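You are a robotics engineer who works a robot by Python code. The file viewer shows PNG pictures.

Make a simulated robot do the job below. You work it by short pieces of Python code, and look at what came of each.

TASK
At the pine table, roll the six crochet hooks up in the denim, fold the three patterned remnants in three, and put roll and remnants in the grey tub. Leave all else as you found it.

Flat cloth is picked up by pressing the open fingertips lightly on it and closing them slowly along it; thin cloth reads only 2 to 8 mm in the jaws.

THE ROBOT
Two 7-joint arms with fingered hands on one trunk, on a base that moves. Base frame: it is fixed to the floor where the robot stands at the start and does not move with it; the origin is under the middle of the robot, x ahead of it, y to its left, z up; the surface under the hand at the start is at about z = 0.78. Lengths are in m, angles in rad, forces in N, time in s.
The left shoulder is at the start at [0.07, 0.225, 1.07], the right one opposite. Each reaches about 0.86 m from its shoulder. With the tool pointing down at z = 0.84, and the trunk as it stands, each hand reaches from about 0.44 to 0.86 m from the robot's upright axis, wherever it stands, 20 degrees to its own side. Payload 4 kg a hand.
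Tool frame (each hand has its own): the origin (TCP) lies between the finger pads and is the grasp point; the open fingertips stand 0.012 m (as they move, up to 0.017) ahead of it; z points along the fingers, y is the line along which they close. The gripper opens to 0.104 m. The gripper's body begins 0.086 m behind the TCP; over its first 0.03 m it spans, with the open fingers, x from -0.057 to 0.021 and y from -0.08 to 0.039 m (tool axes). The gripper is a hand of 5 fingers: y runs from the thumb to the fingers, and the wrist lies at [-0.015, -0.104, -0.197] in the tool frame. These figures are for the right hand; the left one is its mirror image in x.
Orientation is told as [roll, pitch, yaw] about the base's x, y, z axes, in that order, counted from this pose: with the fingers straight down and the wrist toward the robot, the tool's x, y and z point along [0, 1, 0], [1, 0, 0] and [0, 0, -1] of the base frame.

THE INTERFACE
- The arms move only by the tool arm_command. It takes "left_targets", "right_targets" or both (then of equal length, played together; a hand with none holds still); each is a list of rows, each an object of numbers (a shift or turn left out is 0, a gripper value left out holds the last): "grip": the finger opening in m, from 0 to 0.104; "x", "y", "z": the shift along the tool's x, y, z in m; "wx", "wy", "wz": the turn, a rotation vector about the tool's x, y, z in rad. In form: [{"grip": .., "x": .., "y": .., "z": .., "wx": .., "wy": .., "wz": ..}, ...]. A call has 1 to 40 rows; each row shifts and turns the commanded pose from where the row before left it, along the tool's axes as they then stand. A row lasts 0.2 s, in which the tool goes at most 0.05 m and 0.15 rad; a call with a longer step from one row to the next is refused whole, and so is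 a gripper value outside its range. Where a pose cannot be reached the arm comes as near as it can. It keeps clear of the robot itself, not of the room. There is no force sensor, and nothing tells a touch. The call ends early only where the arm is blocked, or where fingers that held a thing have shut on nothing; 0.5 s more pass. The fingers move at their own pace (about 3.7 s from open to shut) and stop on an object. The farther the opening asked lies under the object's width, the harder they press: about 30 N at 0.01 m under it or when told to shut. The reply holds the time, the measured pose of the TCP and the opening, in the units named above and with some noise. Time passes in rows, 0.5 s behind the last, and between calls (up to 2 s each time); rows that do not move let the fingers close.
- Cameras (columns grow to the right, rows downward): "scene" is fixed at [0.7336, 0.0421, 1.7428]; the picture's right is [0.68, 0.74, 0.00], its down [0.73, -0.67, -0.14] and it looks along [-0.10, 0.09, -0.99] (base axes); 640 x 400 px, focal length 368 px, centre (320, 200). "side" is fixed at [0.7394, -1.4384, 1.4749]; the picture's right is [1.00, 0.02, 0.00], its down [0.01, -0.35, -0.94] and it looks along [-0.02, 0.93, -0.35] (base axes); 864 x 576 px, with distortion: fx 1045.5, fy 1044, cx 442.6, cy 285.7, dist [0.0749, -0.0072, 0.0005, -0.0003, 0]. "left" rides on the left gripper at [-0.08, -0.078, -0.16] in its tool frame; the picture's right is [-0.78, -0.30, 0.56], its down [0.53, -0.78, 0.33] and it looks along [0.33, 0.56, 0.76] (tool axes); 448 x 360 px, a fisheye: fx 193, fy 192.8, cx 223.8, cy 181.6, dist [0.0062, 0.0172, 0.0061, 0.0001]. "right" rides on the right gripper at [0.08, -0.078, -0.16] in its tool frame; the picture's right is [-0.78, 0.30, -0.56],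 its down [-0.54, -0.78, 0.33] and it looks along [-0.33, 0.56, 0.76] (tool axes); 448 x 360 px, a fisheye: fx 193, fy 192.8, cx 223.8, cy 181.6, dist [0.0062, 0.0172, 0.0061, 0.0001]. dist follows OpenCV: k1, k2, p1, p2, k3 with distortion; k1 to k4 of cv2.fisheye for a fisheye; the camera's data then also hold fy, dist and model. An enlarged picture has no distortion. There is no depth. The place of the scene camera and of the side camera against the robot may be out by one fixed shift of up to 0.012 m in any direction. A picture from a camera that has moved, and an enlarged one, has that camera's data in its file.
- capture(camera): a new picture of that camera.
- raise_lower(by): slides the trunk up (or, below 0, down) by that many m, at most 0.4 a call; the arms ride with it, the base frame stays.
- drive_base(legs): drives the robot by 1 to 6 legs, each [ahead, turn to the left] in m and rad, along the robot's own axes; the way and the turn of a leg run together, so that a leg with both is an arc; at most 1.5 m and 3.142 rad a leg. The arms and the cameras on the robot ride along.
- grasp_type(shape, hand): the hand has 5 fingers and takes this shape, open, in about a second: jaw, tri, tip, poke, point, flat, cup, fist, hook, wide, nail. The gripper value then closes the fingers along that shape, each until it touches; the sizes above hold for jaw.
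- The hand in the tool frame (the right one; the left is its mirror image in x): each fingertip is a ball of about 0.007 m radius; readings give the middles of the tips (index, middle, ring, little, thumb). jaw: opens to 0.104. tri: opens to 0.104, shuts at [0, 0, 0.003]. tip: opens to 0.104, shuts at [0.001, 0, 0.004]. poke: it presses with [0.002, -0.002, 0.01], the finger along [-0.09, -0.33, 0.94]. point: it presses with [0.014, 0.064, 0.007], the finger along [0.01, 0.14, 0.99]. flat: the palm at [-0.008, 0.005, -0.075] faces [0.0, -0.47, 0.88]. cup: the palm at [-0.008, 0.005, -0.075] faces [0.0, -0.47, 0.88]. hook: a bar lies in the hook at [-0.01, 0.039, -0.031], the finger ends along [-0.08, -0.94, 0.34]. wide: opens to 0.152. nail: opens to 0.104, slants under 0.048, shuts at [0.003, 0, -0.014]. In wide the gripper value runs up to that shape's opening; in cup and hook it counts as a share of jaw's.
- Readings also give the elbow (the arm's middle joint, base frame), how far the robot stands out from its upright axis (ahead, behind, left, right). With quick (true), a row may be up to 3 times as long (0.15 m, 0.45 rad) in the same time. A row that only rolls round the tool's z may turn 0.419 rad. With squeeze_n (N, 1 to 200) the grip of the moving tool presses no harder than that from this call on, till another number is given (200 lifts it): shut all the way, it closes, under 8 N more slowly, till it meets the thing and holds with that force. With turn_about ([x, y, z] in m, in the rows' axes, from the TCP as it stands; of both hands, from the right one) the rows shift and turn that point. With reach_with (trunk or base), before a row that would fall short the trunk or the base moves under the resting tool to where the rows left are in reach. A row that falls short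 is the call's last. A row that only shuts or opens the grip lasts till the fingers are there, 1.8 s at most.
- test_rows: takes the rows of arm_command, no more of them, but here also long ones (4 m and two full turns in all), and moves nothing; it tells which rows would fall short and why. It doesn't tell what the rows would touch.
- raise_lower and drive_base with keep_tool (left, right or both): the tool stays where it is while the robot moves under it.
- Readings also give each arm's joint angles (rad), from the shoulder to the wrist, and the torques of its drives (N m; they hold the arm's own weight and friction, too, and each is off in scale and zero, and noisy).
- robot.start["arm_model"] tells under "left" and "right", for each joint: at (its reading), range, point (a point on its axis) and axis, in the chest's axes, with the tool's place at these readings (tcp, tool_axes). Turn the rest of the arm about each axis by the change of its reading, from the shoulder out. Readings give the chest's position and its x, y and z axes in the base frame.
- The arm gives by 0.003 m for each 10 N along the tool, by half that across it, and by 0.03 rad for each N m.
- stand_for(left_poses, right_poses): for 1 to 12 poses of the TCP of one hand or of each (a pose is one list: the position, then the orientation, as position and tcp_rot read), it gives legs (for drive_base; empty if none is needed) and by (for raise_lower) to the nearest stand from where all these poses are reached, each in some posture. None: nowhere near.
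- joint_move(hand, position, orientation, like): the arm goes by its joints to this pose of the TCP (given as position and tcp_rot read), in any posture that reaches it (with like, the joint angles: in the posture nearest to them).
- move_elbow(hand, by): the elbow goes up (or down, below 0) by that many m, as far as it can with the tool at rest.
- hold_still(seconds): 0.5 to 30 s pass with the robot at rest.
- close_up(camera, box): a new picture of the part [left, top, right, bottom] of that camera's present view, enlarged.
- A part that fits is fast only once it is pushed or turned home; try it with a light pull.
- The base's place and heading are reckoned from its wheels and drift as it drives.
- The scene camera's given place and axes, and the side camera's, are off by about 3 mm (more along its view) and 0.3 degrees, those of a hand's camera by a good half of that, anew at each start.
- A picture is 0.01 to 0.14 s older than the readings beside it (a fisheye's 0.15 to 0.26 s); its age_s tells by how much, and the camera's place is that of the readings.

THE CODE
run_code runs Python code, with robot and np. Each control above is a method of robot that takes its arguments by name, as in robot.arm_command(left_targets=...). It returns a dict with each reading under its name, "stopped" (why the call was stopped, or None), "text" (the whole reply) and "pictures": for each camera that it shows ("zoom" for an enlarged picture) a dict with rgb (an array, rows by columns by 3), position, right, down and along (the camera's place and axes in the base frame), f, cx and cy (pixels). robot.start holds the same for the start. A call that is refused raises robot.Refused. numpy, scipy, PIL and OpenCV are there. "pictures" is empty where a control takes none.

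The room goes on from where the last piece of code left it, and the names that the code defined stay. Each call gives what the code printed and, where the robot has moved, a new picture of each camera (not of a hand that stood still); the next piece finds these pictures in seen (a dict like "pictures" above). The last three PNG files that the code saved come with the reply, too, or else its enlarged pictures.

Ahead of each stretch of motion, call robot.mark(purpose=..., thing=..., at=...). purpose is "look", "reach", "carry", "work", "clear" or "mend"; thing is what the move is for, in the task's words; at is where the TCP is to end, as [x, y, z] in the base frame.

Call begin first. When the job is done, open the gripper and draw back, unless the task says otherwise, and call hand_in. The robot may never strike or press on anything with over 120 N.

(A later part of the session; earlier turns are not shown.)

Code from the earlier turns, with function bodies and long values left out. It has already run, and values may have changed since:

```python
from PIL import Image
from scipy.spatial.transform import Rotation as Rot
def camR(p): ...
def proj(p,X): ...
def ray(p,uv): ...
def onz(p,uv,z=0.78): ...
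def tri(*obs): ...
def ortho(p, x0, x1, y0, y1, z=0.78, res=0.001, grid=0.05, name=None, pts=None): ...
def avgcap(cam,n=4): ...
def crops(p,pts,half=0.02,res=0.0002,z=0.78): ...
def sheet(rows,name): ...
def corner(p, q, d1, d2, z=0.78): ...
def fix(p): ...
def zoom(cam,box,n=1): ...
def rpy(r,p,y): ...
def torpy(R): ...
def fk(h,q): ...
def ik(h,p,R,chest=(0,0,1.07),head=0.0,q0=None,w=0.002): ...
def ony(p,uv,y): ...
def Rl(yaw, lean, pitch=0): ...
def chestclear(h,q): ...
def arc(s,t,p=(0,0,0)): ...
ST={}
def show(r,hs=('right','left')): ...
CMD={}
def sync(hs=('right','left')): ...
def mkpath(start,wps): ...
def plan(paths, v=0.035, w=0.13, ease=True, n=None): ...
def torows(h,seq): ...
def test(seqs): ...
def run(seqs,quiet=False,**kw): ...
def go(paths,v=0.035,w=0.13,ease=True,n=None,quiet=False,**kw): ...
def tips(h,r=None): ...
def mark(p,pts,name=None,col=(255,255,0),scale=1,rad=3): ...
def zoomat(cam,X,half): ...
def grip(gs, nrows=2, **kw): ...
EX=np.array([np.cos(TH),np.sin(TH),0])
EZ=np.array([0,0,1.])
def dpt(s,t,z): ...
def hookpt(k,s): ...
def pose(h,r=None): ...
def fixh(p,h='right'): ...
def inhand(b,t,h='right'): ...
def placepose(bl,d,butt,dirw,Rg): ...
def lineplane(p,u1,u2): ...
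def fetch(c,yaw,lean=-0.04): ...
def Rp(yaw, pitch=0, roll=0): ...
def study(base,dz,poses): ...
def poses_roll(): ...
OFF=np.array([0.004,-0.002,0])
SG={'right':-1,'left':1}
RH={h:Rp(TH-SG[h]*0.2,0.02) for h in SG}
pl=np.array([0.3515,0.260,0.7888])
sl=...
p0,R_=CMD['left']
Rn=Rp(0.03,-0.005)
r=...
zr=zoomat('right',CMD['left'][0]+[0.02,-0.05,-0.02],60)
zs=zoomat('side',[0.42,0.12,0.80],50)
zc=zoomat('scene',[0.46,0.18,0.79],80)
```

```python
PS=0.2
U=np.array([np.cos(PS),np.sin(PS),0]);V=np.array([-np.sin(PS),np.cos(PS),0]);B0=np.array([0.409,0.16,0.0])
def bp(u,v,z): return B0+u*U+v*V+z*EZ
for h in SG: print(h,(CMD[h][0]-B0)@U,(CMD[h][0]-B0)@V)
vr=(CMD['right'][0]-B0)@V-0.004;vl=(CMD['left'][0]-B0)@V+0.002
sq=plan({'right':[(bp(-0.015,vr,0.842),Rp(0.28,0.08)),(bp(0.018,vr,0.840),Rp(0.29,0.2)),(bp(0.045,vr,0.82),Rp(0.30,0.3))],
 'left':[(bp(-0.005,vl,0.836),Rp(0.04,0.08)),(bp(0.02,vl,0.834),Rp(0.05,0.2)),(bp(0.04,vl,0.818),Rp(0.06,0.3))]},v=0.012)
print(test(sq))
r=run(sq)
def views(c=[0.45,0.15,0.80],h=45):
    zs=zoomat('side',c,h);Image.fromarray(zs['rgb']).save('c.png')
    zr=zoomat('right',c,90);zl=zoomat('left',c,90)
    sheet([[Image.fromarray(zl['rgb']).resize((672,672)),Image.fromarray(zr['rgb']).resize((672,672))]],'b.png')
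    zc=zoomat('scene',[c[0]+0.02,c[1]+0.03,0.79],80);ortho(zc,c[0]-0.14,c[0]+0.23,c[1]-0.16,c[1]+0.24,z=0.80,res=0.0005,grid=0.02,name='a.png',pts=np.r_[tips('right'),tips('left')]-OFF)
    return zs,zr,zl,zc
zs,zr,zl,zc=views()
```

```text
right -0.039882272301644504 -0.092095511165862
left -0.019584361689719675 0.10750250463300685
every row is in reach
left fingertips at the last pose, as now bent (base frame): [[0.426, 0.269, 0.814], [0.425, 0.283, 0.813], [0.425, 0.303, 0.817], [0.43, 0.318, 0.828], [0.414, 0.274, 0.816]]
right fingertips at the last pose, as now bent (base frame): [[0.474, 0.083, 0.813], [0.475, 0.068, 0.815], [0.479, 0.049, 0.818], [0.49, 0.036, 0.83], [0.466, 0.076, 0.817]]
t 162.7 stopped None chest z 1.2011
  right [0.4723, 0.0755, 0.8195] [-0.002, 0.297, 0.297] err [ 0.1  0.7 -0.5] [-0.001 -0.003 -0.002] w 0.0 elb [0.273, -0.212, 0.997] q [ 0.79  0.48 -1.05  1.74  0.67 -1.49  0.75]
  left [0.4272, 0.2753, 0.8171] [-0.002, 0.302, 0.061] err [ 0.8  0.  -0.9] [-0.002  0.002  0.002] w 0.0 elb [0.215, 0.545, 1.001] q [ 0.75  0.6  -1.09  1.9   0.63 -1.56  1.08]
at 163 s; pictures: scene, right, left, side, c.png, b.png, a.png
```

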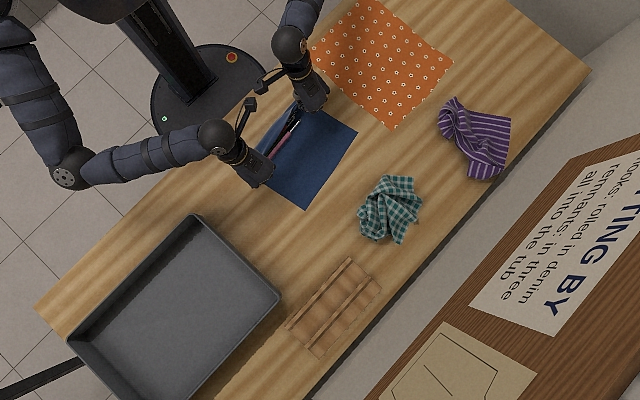

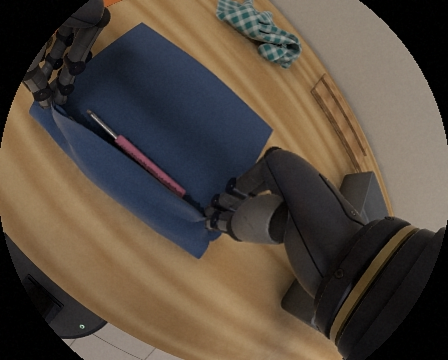

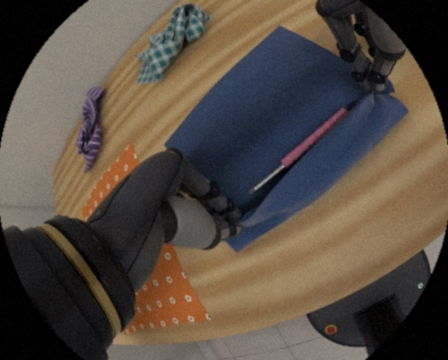

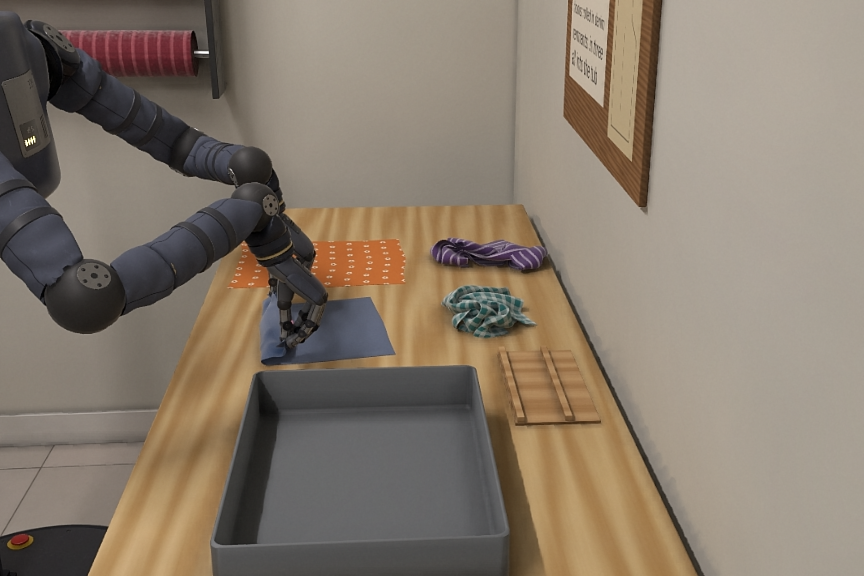

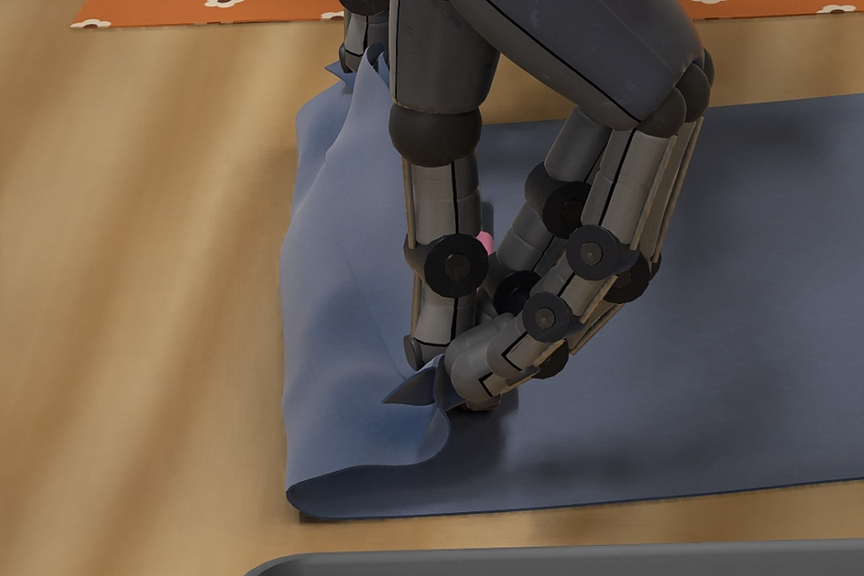

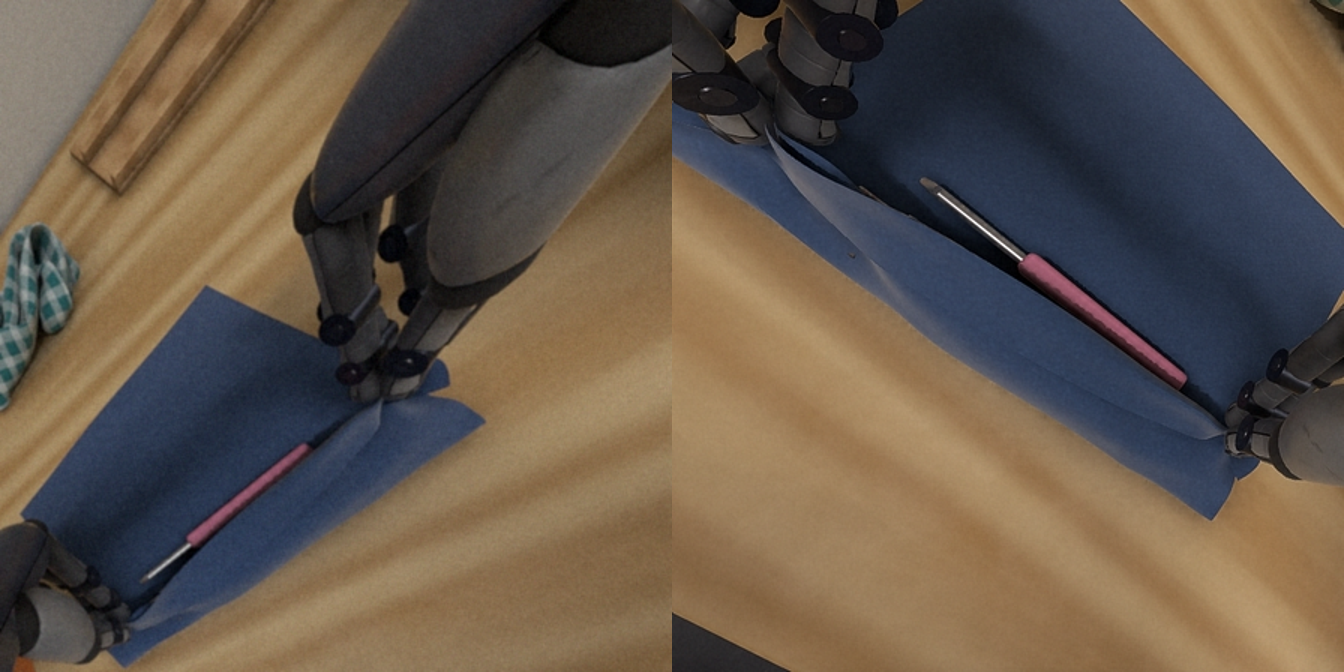

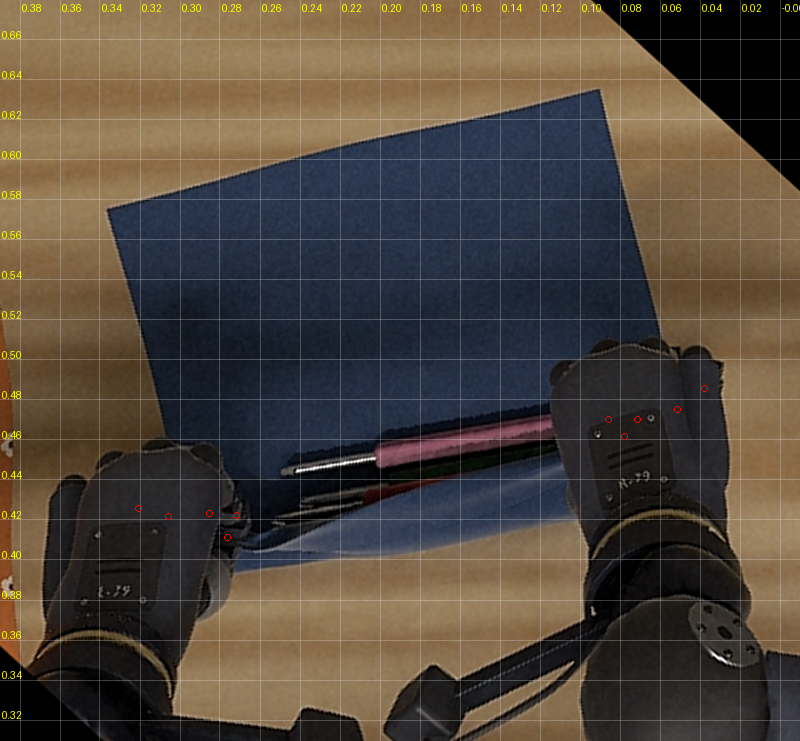

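```python
sq=plan({'right':[(bp(0.060,vr-0.001,0.826),None),(bp(0.078,vr-0.001,0.818),None)],
 'left':[(bp(0.057,vl+0.001,0.825),None),(bp(0.078,vl+0.001,0.818),None)]},v=0.008)
r=run(sq);print(r['left_fingertips'],r['right_fingertips'])
zs,zr,zl,zc=views([0.46,0.15,0.80])
```

```text
t 164.9 stopped None chest z 1.2011
  right [0.5052, 0.0807, 0.8167] [-0.002, 0.298, 0.297] err [ 0.5  0.4 -1.3] [-0.001 -0.002 -0.002] w 0.0 elb [0.286, -0.194, 1.002] q [ 0.83  0.43 -1.04  1.6   0.69 -1.45  0.69]
  left [0.464, 0.2837, 0.8167] [-0.002, 0.302, 0.061] err [ 0.5 -0.1 -1.3] [-0.002  0.002  0.002] w 0.0 elb [0.228, 0.537, 1.006] q [ 0.79  0.56 -1.06  1.77  0.66 -1.52  1.  ]
[[-0.0057, -0.0003, 0.0026], [0.0081, 0.0018, 0.0042], [0.0287, 0.0002, -0.0005], [0.0431, 0.0017, -0.0126], [-0.0003, -0.0109, 0.0049]] [[0.0074, 0.0058, 0.0048], [-0.0066, 0.0015, 0.0053], [-0.027, -0.0007, 0.0013], [-0.043, 0.0016, -0.0119], [0.0021, -0.0056, 0.0035]]
at 165 s; pictures: scene, right, left, side, c.png, b.png, a.png
```

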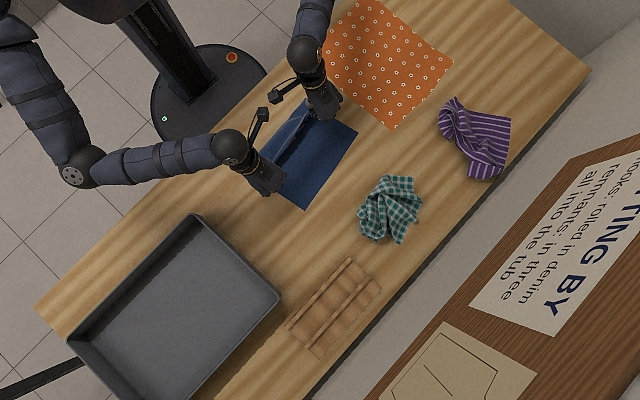

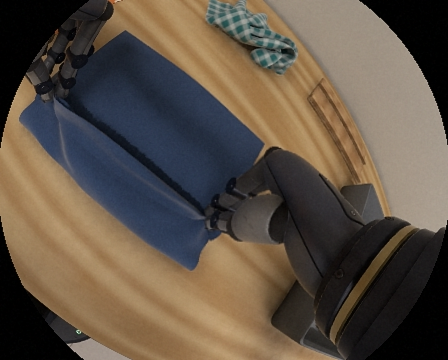

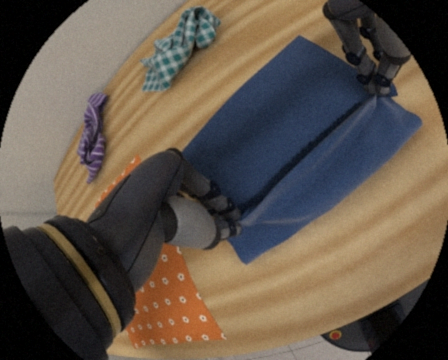

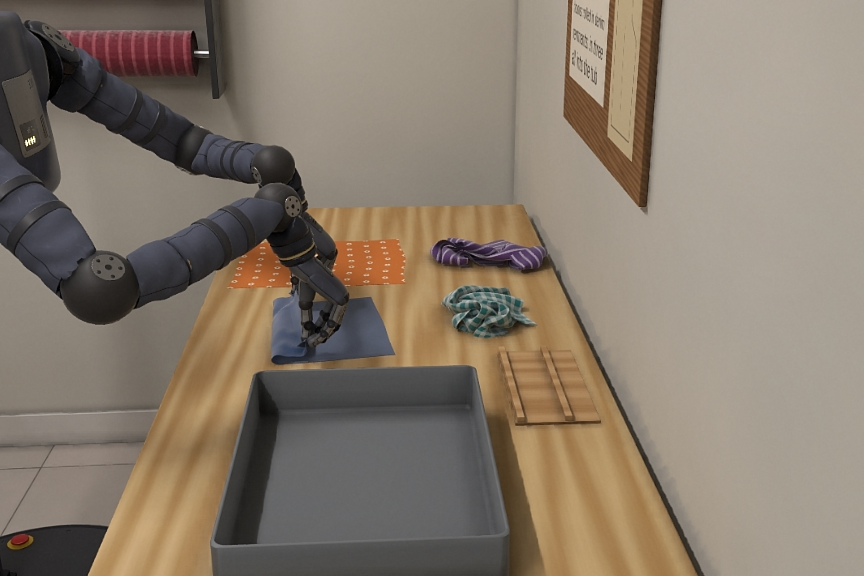

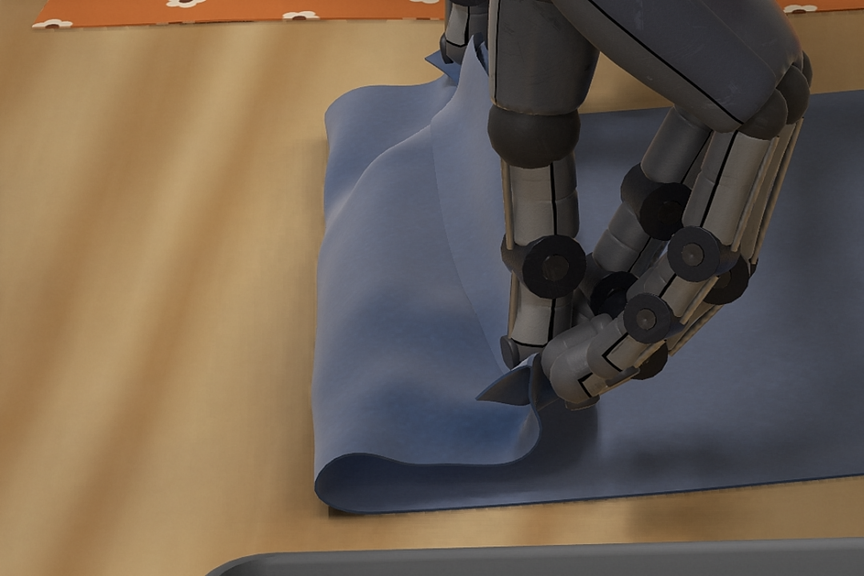

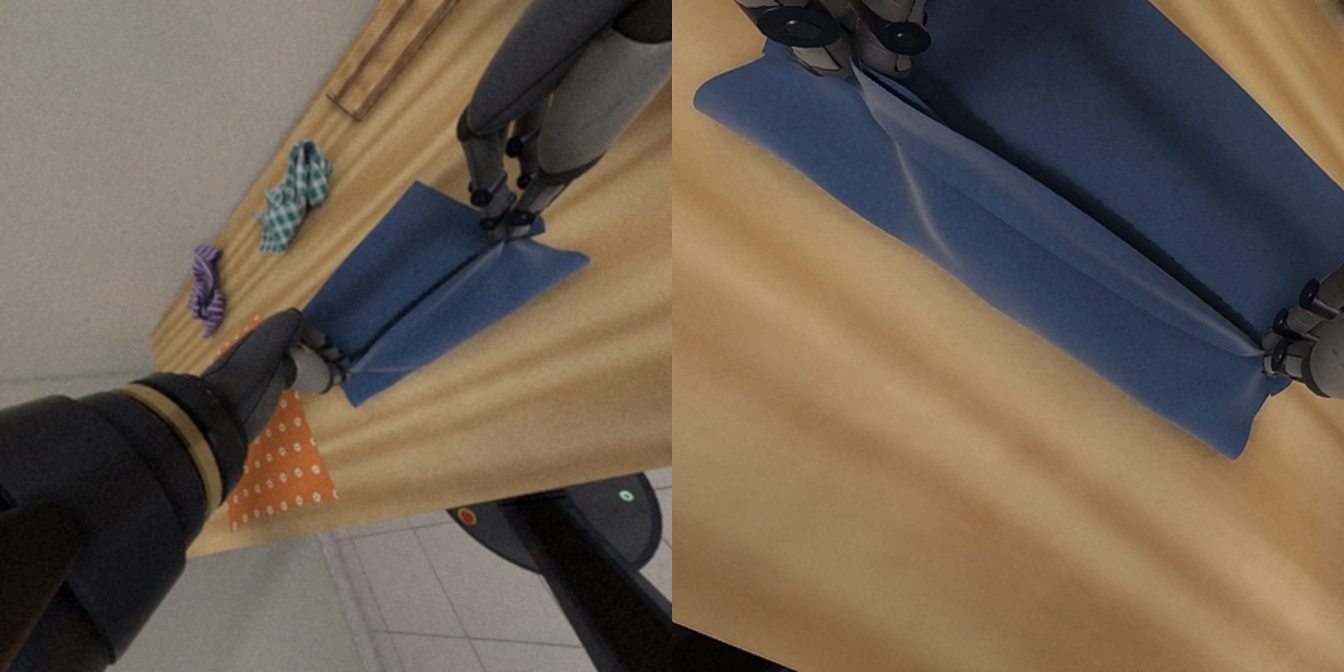

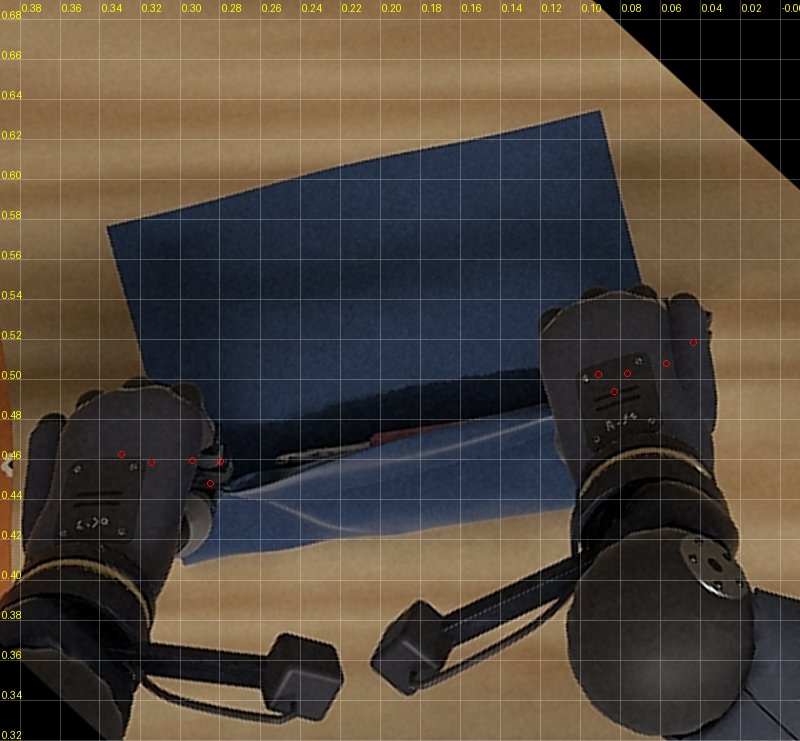

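```python
sq=plan({'right':[(bp(0.089,vr-0.001,0.813),None),(bp(0.090,vr-0.001,0.799),None)],
 'left':[(bp(0.092,vl+0.001,0.813),None),(bp(0.094,vl+0.001,0.799),None)]},v=0.007)
r=run(sq);print(r['left_fingertips'],r['right_fingertips'])
zs,zr,zl,zc=views([0.47,0.15,0.80])
```

```text
t 166.6 stopped None chest z 1.2009
  right [0.5168, 0.083, 0.7978] [-0.002, 0.297, 0.295] err [ 0.3  0.3 -1.2] [-0.001 -0.003 -0.004] w 0.0 elb [0.289, -0.187, 1.001] q [ 0.84  0.4  -1.07  1.51  0.69 -1.39  0.67]
  left [0.48, 0.2862, 0.7978] [-0.002, 0.302, 0.061] err [ 0.8 -0.8 -1.2] [-0.002  0.002  0.002] w 0.0 elb [0.23, 0.529, 1.002] q [ 0.79  0.54 -1.07  1.68  0.65 -1.46  0.96]
[[-0.0057, -0.0003, 0.0026], [0.0081, 0.0018, 0.0042], [0.0287, 0.0002, -0.0005], [0.0431, 0.0017, -0.0126], [-0.0003, -0.0109, 0.0049]] [[0.0074, 0.0058, 0.0048], [-0.0066, 0.0015, 0.0053], [-0.027, -0.0007, 0.0013], [-0.043, 0.0016, -0.0119], [0.0021, -0.0056, 0.0035]]
at 167 s; pictures: scene, right, left, side, c.png, b.png, a.png
```

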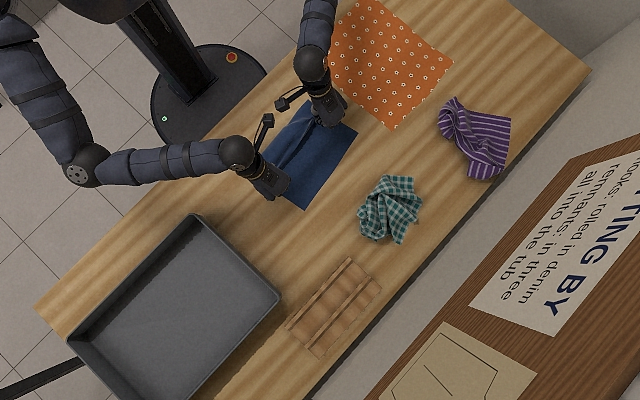

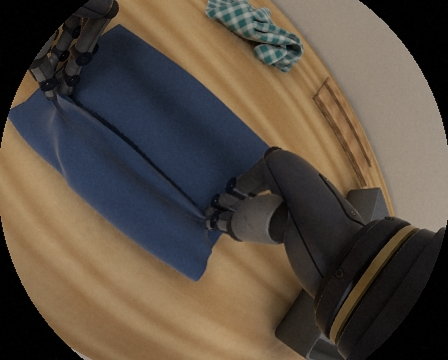

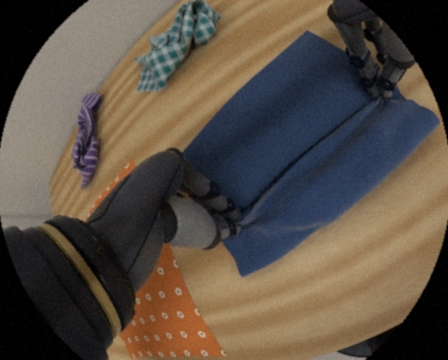

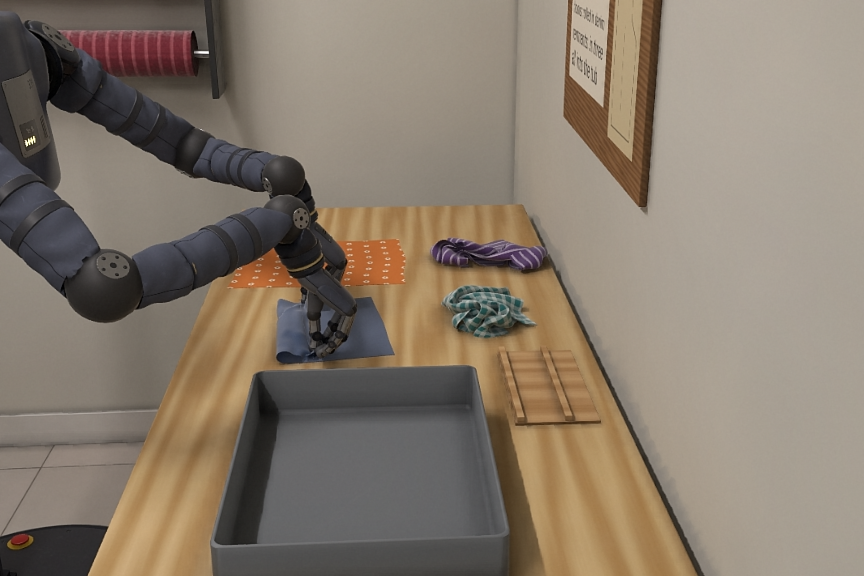

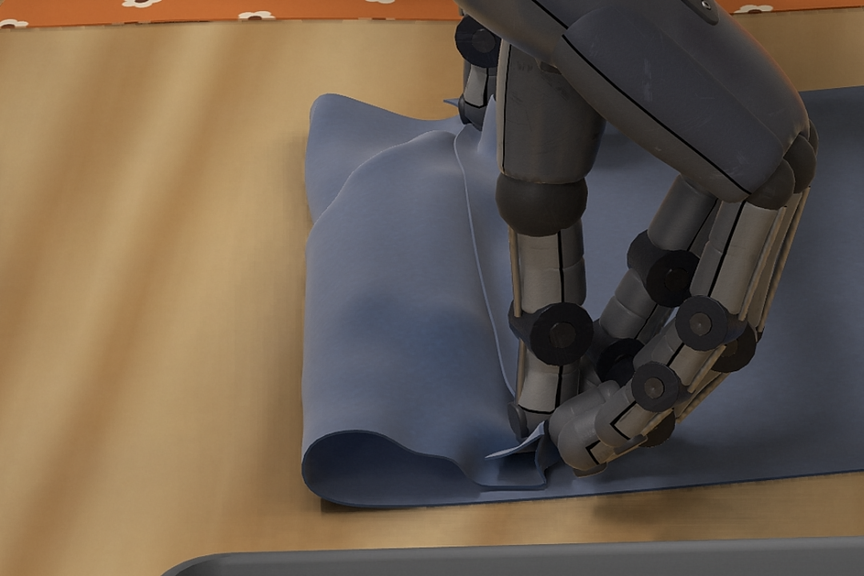

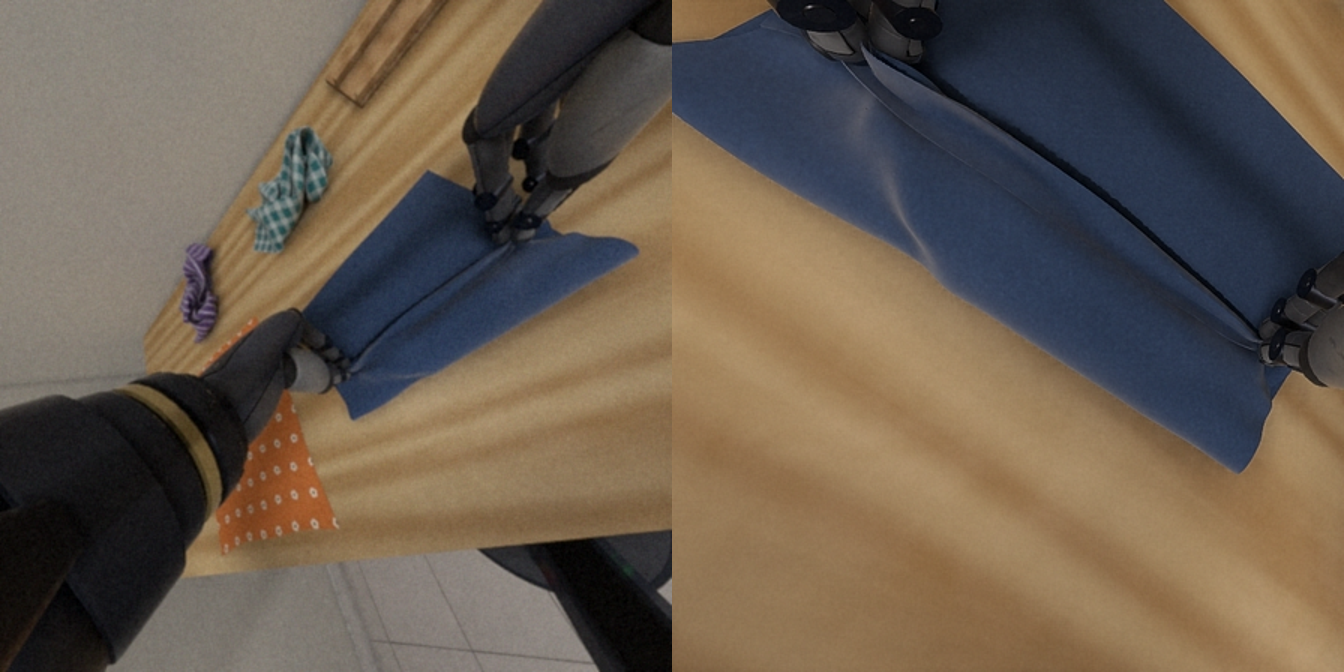

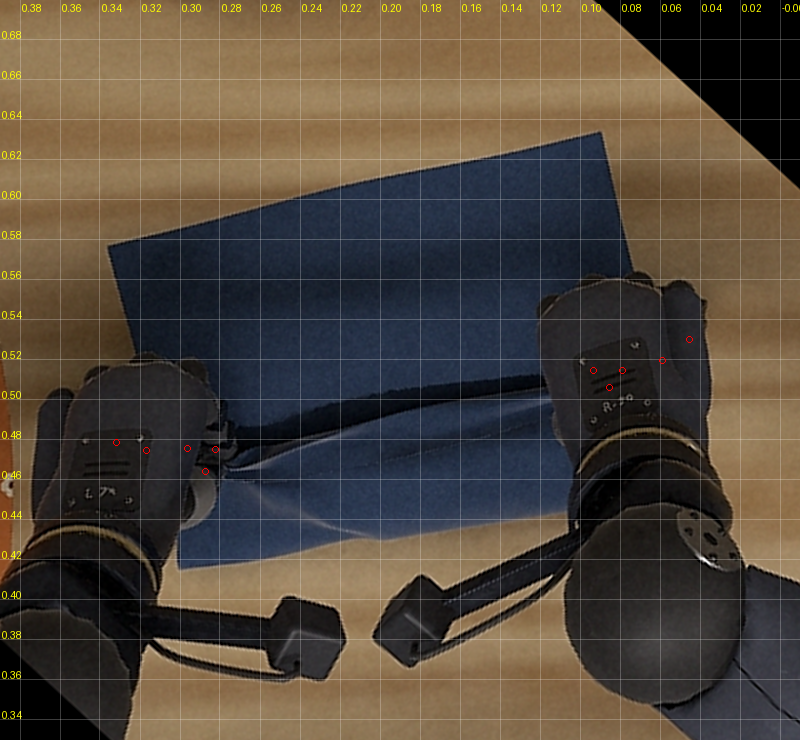

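```python
robot.mark(purpose='clear',thing='denim',at=bp(0.12,vr,0.85).tolist())
seq={}
for h in SG:
    p0,R_=CMD[h]
    seq[h]=[(p0+du*U+[0,0,dz],R_,0.045) for du,dz in ((0.002,0.001),(0.005,0.002),(0.008,0.003),(0.012,0.004),(0.018,0.005),(0.026,0.006),(0.034,0.008),(0.040,0.014),(0.042,0.028),(0.040,0.045),(0.036,0.055))]
r=run(seq)
zs,zr,zl,zc=views([0.47,0.15,0.80])
```

```text
t 169.4 stopped None chest z 1.2004
  right [0.5523, 0.0901, 0.8532] [-0.002, 0.295, 0.295] err [ 0.5  0.2 -0.8] [-0.    -0.005 -0.004] w 0.0449 elb [0.314, -0.169, 1.027] q [ 0.96  0.35 -1.02  1.43  0.75 -1.47  0.61]
  left [0.5148, 0.2933, 0.8536] [-0.002, 0.3, 0.061] err [ 0.3 -0.8 -0.4] [-0.002 -0.     0.002] w 0.0449 elb [0.257, 0.525, 1.029] q [ 0.92  0.52 -1.03  1.62  0.74 -1.53  0.89]
at 169 s; pictures: scene, right, left, side, c.png, b.png, a.png
```

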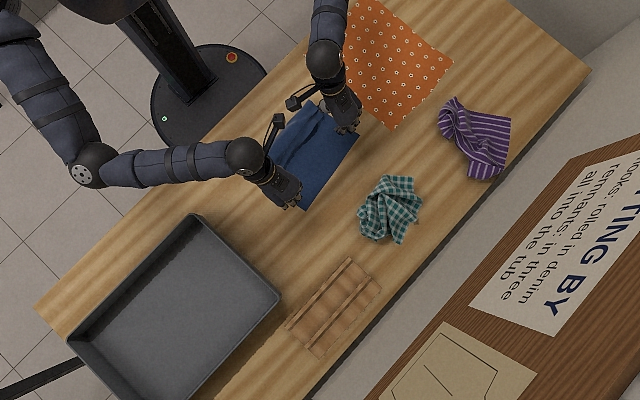

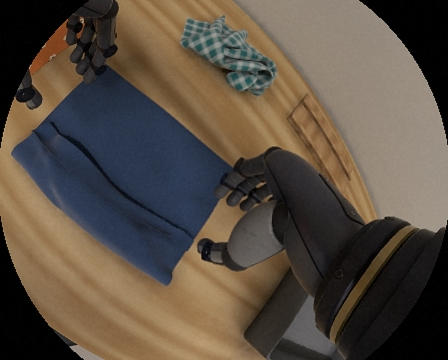

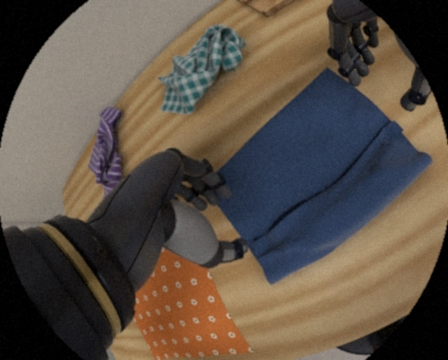

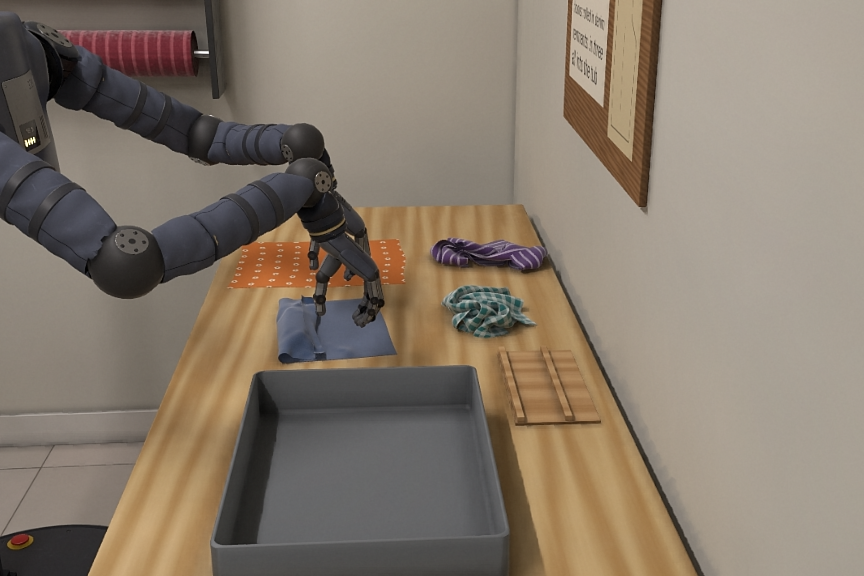

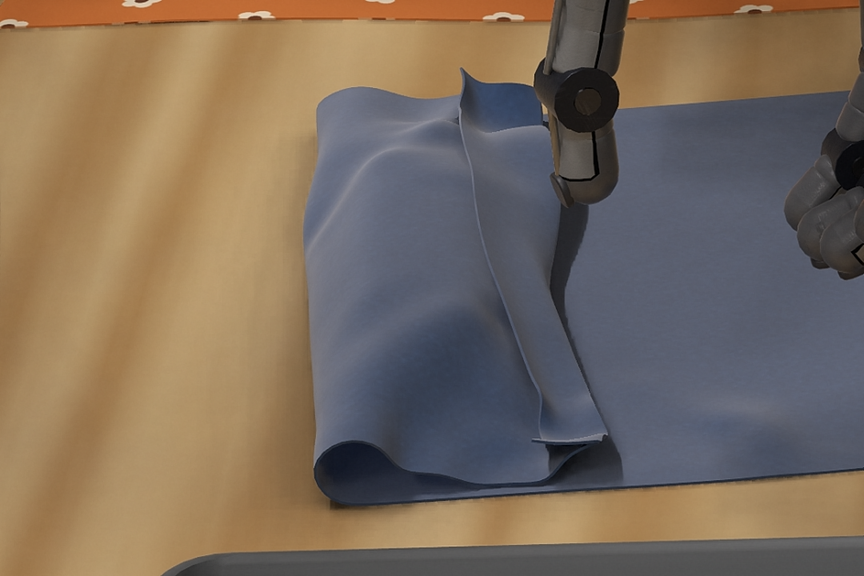

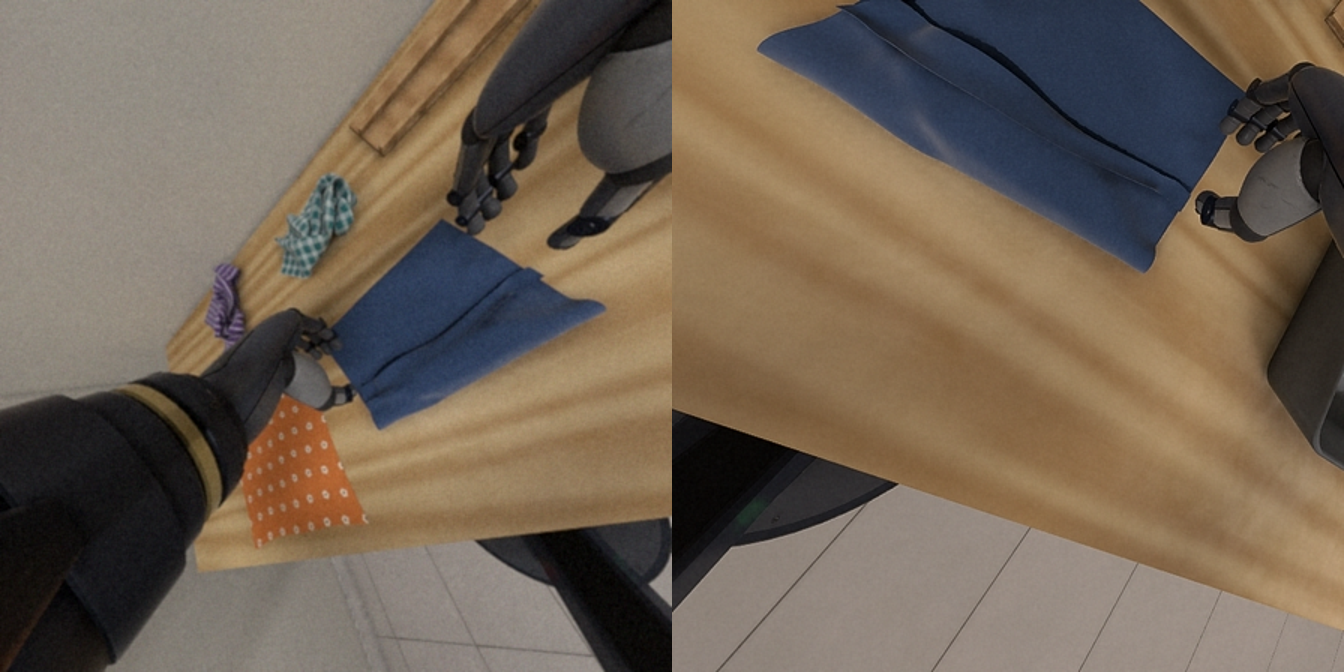

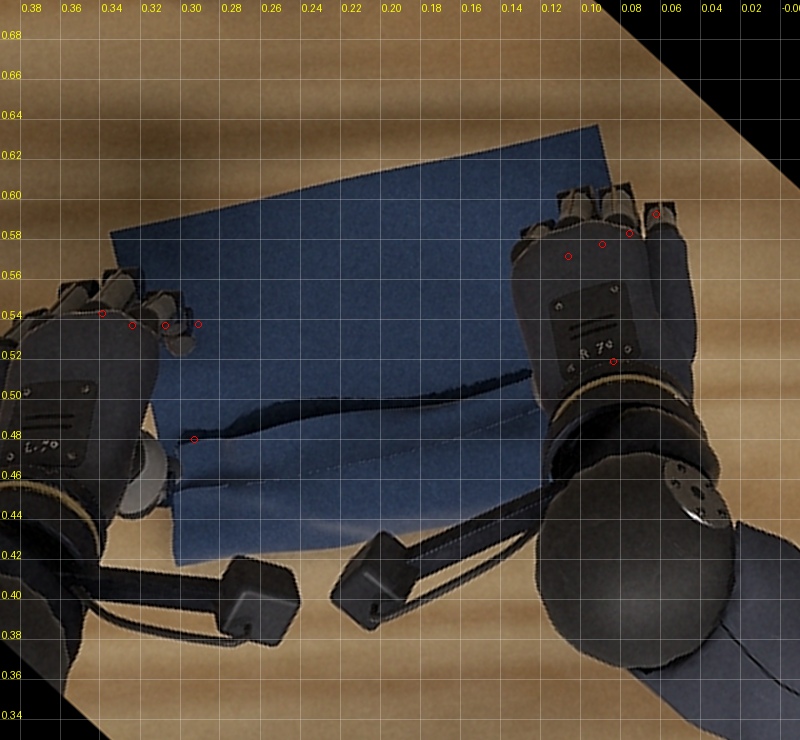

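```python
PS=0.19
U=np.array([np.cos(PS),np.sin(PS),0]);V=np.array([-np.sin(PS),np.cos(PS),0])
C0=np.array([0.4745,0.158,0.7955])
robot.mark(purpose='reach',thing='denim',at=C0.tolist())
pl=CMD['left'][0]
sq=plan({'right':[(C0+[0.015,-0.02,0.06],Rp(PS+0.03,0.1),0.085),(C0+[0,0,0.03],Rp(PS,0.0)),(C0,None)],
 'left':[(pl+[-0.025,0.06,0.02],Rp(0.1,0.15),0.07),(pl+[-0.045,0.075,0.025],Rp(0.12,0.05)),(pl+[-0.05,0.08,0.025],Rp(0.12,0.0))]},v=[0.018,0.012,0.01])
print(test(sq))
r=run(sq)
zs=zoomat('side',C0,40);Image.fromarray(zs['rgb']).save('a.png')
r=grip({'right':0.0},nrows=2,squeeze_n=10)
zs=zoomat('side',C0,40);Image.fromarray(zs['rgb']).save('b.png')
zr=zoomat('right',C0,80);zl=zoomat('left',C0,60)
sheet([[Image.fromarray(zl['rgb']).resize((672,672)),Image.fromarray(zr['rgb']).resize((672,672))]],'c.png')
```

```text
every row is in reach
left fingertips at the last pose, as now bent (base frame): [[0.495, 0.371, 0.874], [0.493, 0.388, 0.874], [0.492, 0.404, 0.878], [0.492, 0.419, 0.891], [0.434, 0.37, 0.875]]
right fingertips at the last pose, as now bent (base frame): [[0.502, 0.17, 0.79], [0.505, 0.153, 0.79], [0.509, 0.138, 0.794], [0.514, 0.124, 0.806], [0.445, 0.153, 0.791]]
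t 172.1 stopped None chest z 1.2
  right [0.4745, 0.1589, 0.7945] [0.002, 0.004, 0.19] err [ 0.   0.9 -1. ] [ 0.001  0.004 -0.   ] w 0.0844 elb [0.264, -0.165, 0.965] q [ 0.72  0.33 -1.2   1.74  0.23 -1.38  1.07]
  left [0.4653, 0.3741, 0.8775] [-0.003, 0.003, 0.117] err [ 0.8 -0.  -1.5] [-0.003  0.003 -0.003] w 0.0708 elb [0.167, 0.618, 1.042] q [ 0.72  0.89 -0.97  2.08  0.52 -1.39  1.08]
t 175.6 right w 0.0322 err [-0.1  0.7 -0.2] stopped None tips [[0.0059, 0.0157, 0.0035], [-0.0107, 0.0143, 0.0034], [-0.0281, 0.012, -0.0001], [-0.0427, 0.0099, -0.0129], [0.0009, -0.0405, 0.0026]]
at 178 s; pictures: scene, right, left, side, a.png, b.png, c.png
```

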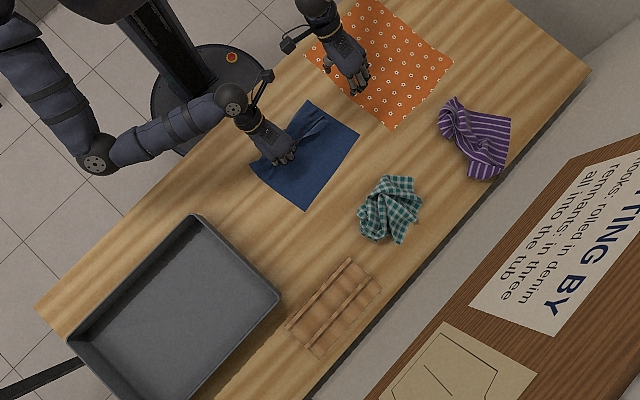

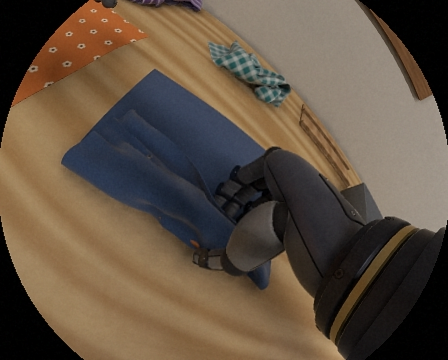

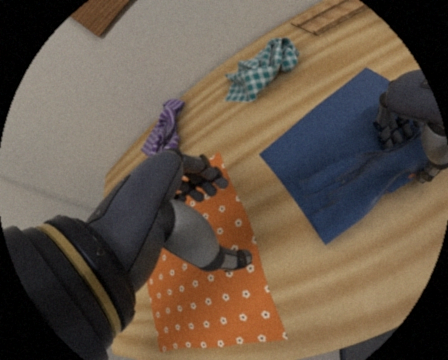

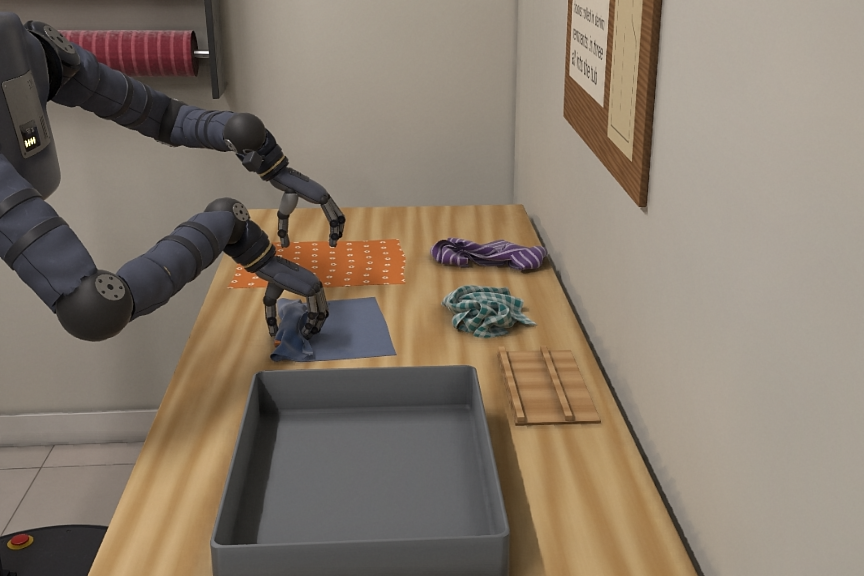

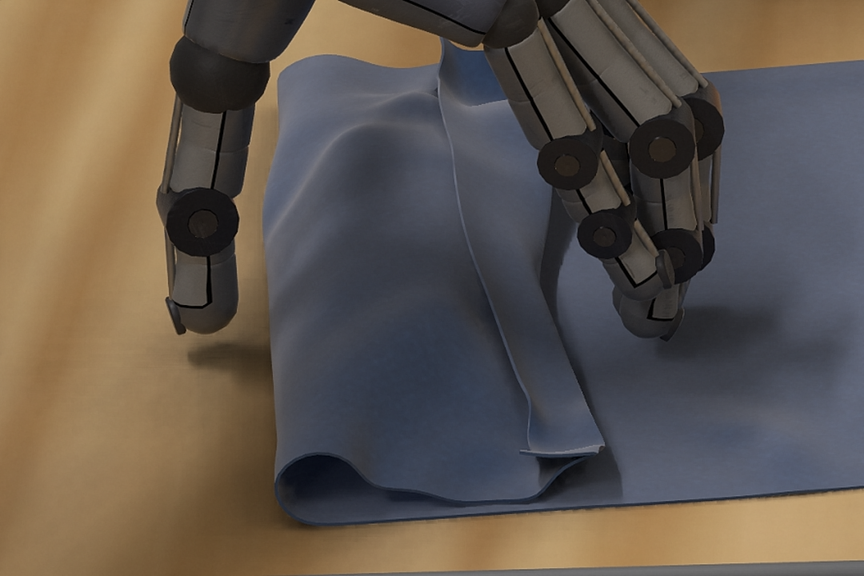

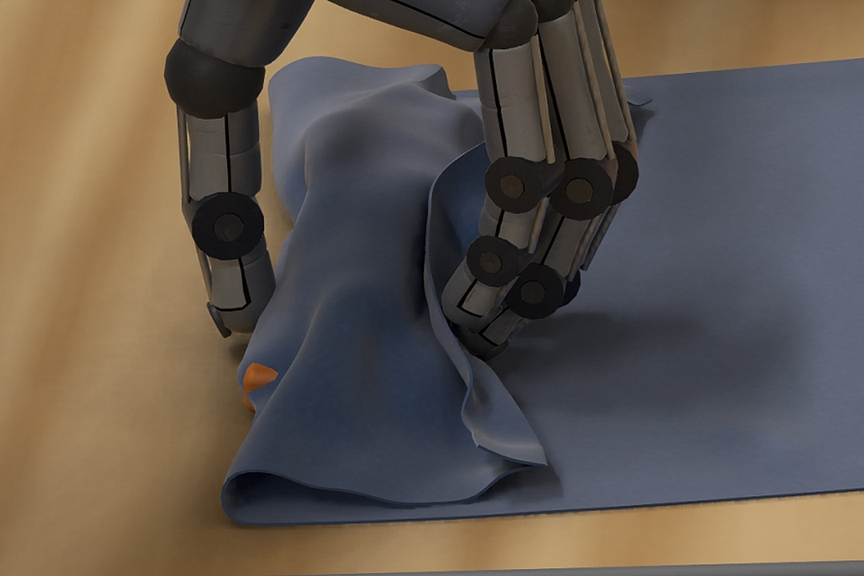

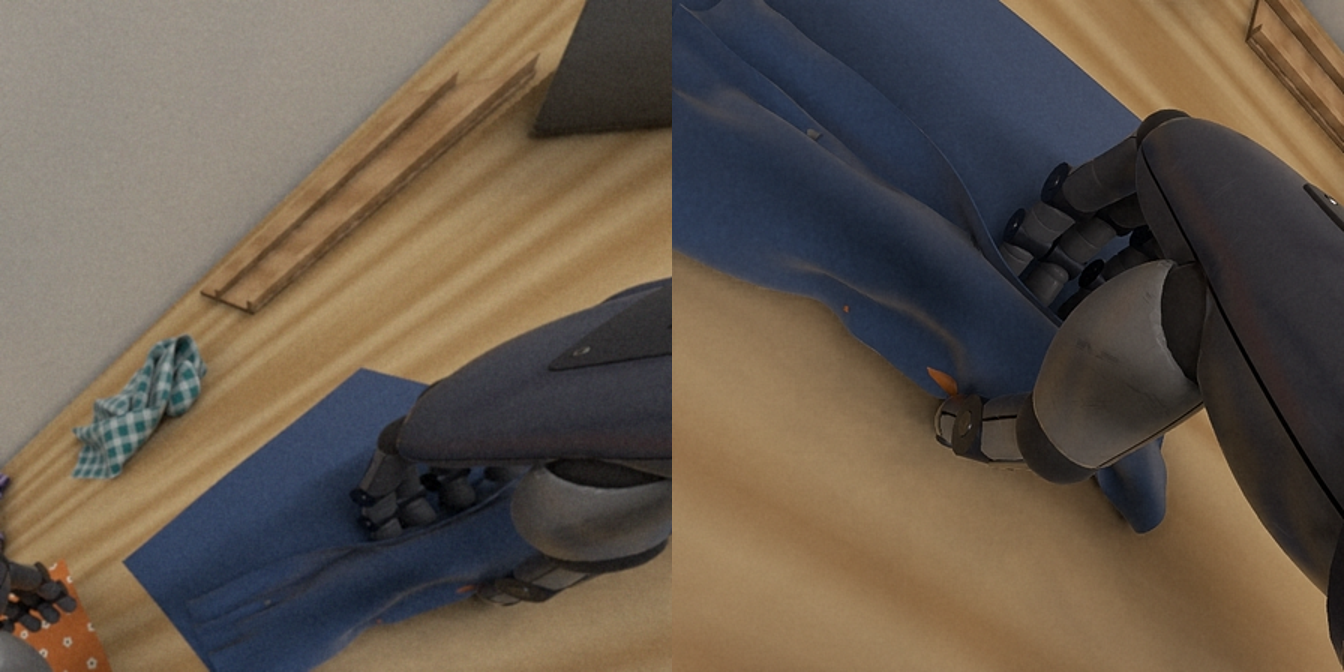

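```python
r=robot.arm_command(right_targets=[{'x':0.0},{'x':0.0}],squeeze_n=4);ST['r']=r;print(r['right_width'],r['right_fingertips'])
zs=zoomat('side',[0.455,0.13,0.79],22);zr=zoomat('right',[0.445,0.17,0.79],35);zc=zoomat('scene',[0.45,0.2,0.79],35)
```

```text
0.0313 [[0.0073, 0.0161, 0.0049], [-0.0122, 0.013, 0.0049], [-0.0278, 0.0106, 0.0004], [-0.0422, 0.0069, -0.0126], [0.0011, -0.0419, 0.0038]]
at 184 s; pictures: scene, side, 329_zoom.png, 331_zoom.png, 332_zoom.png
```

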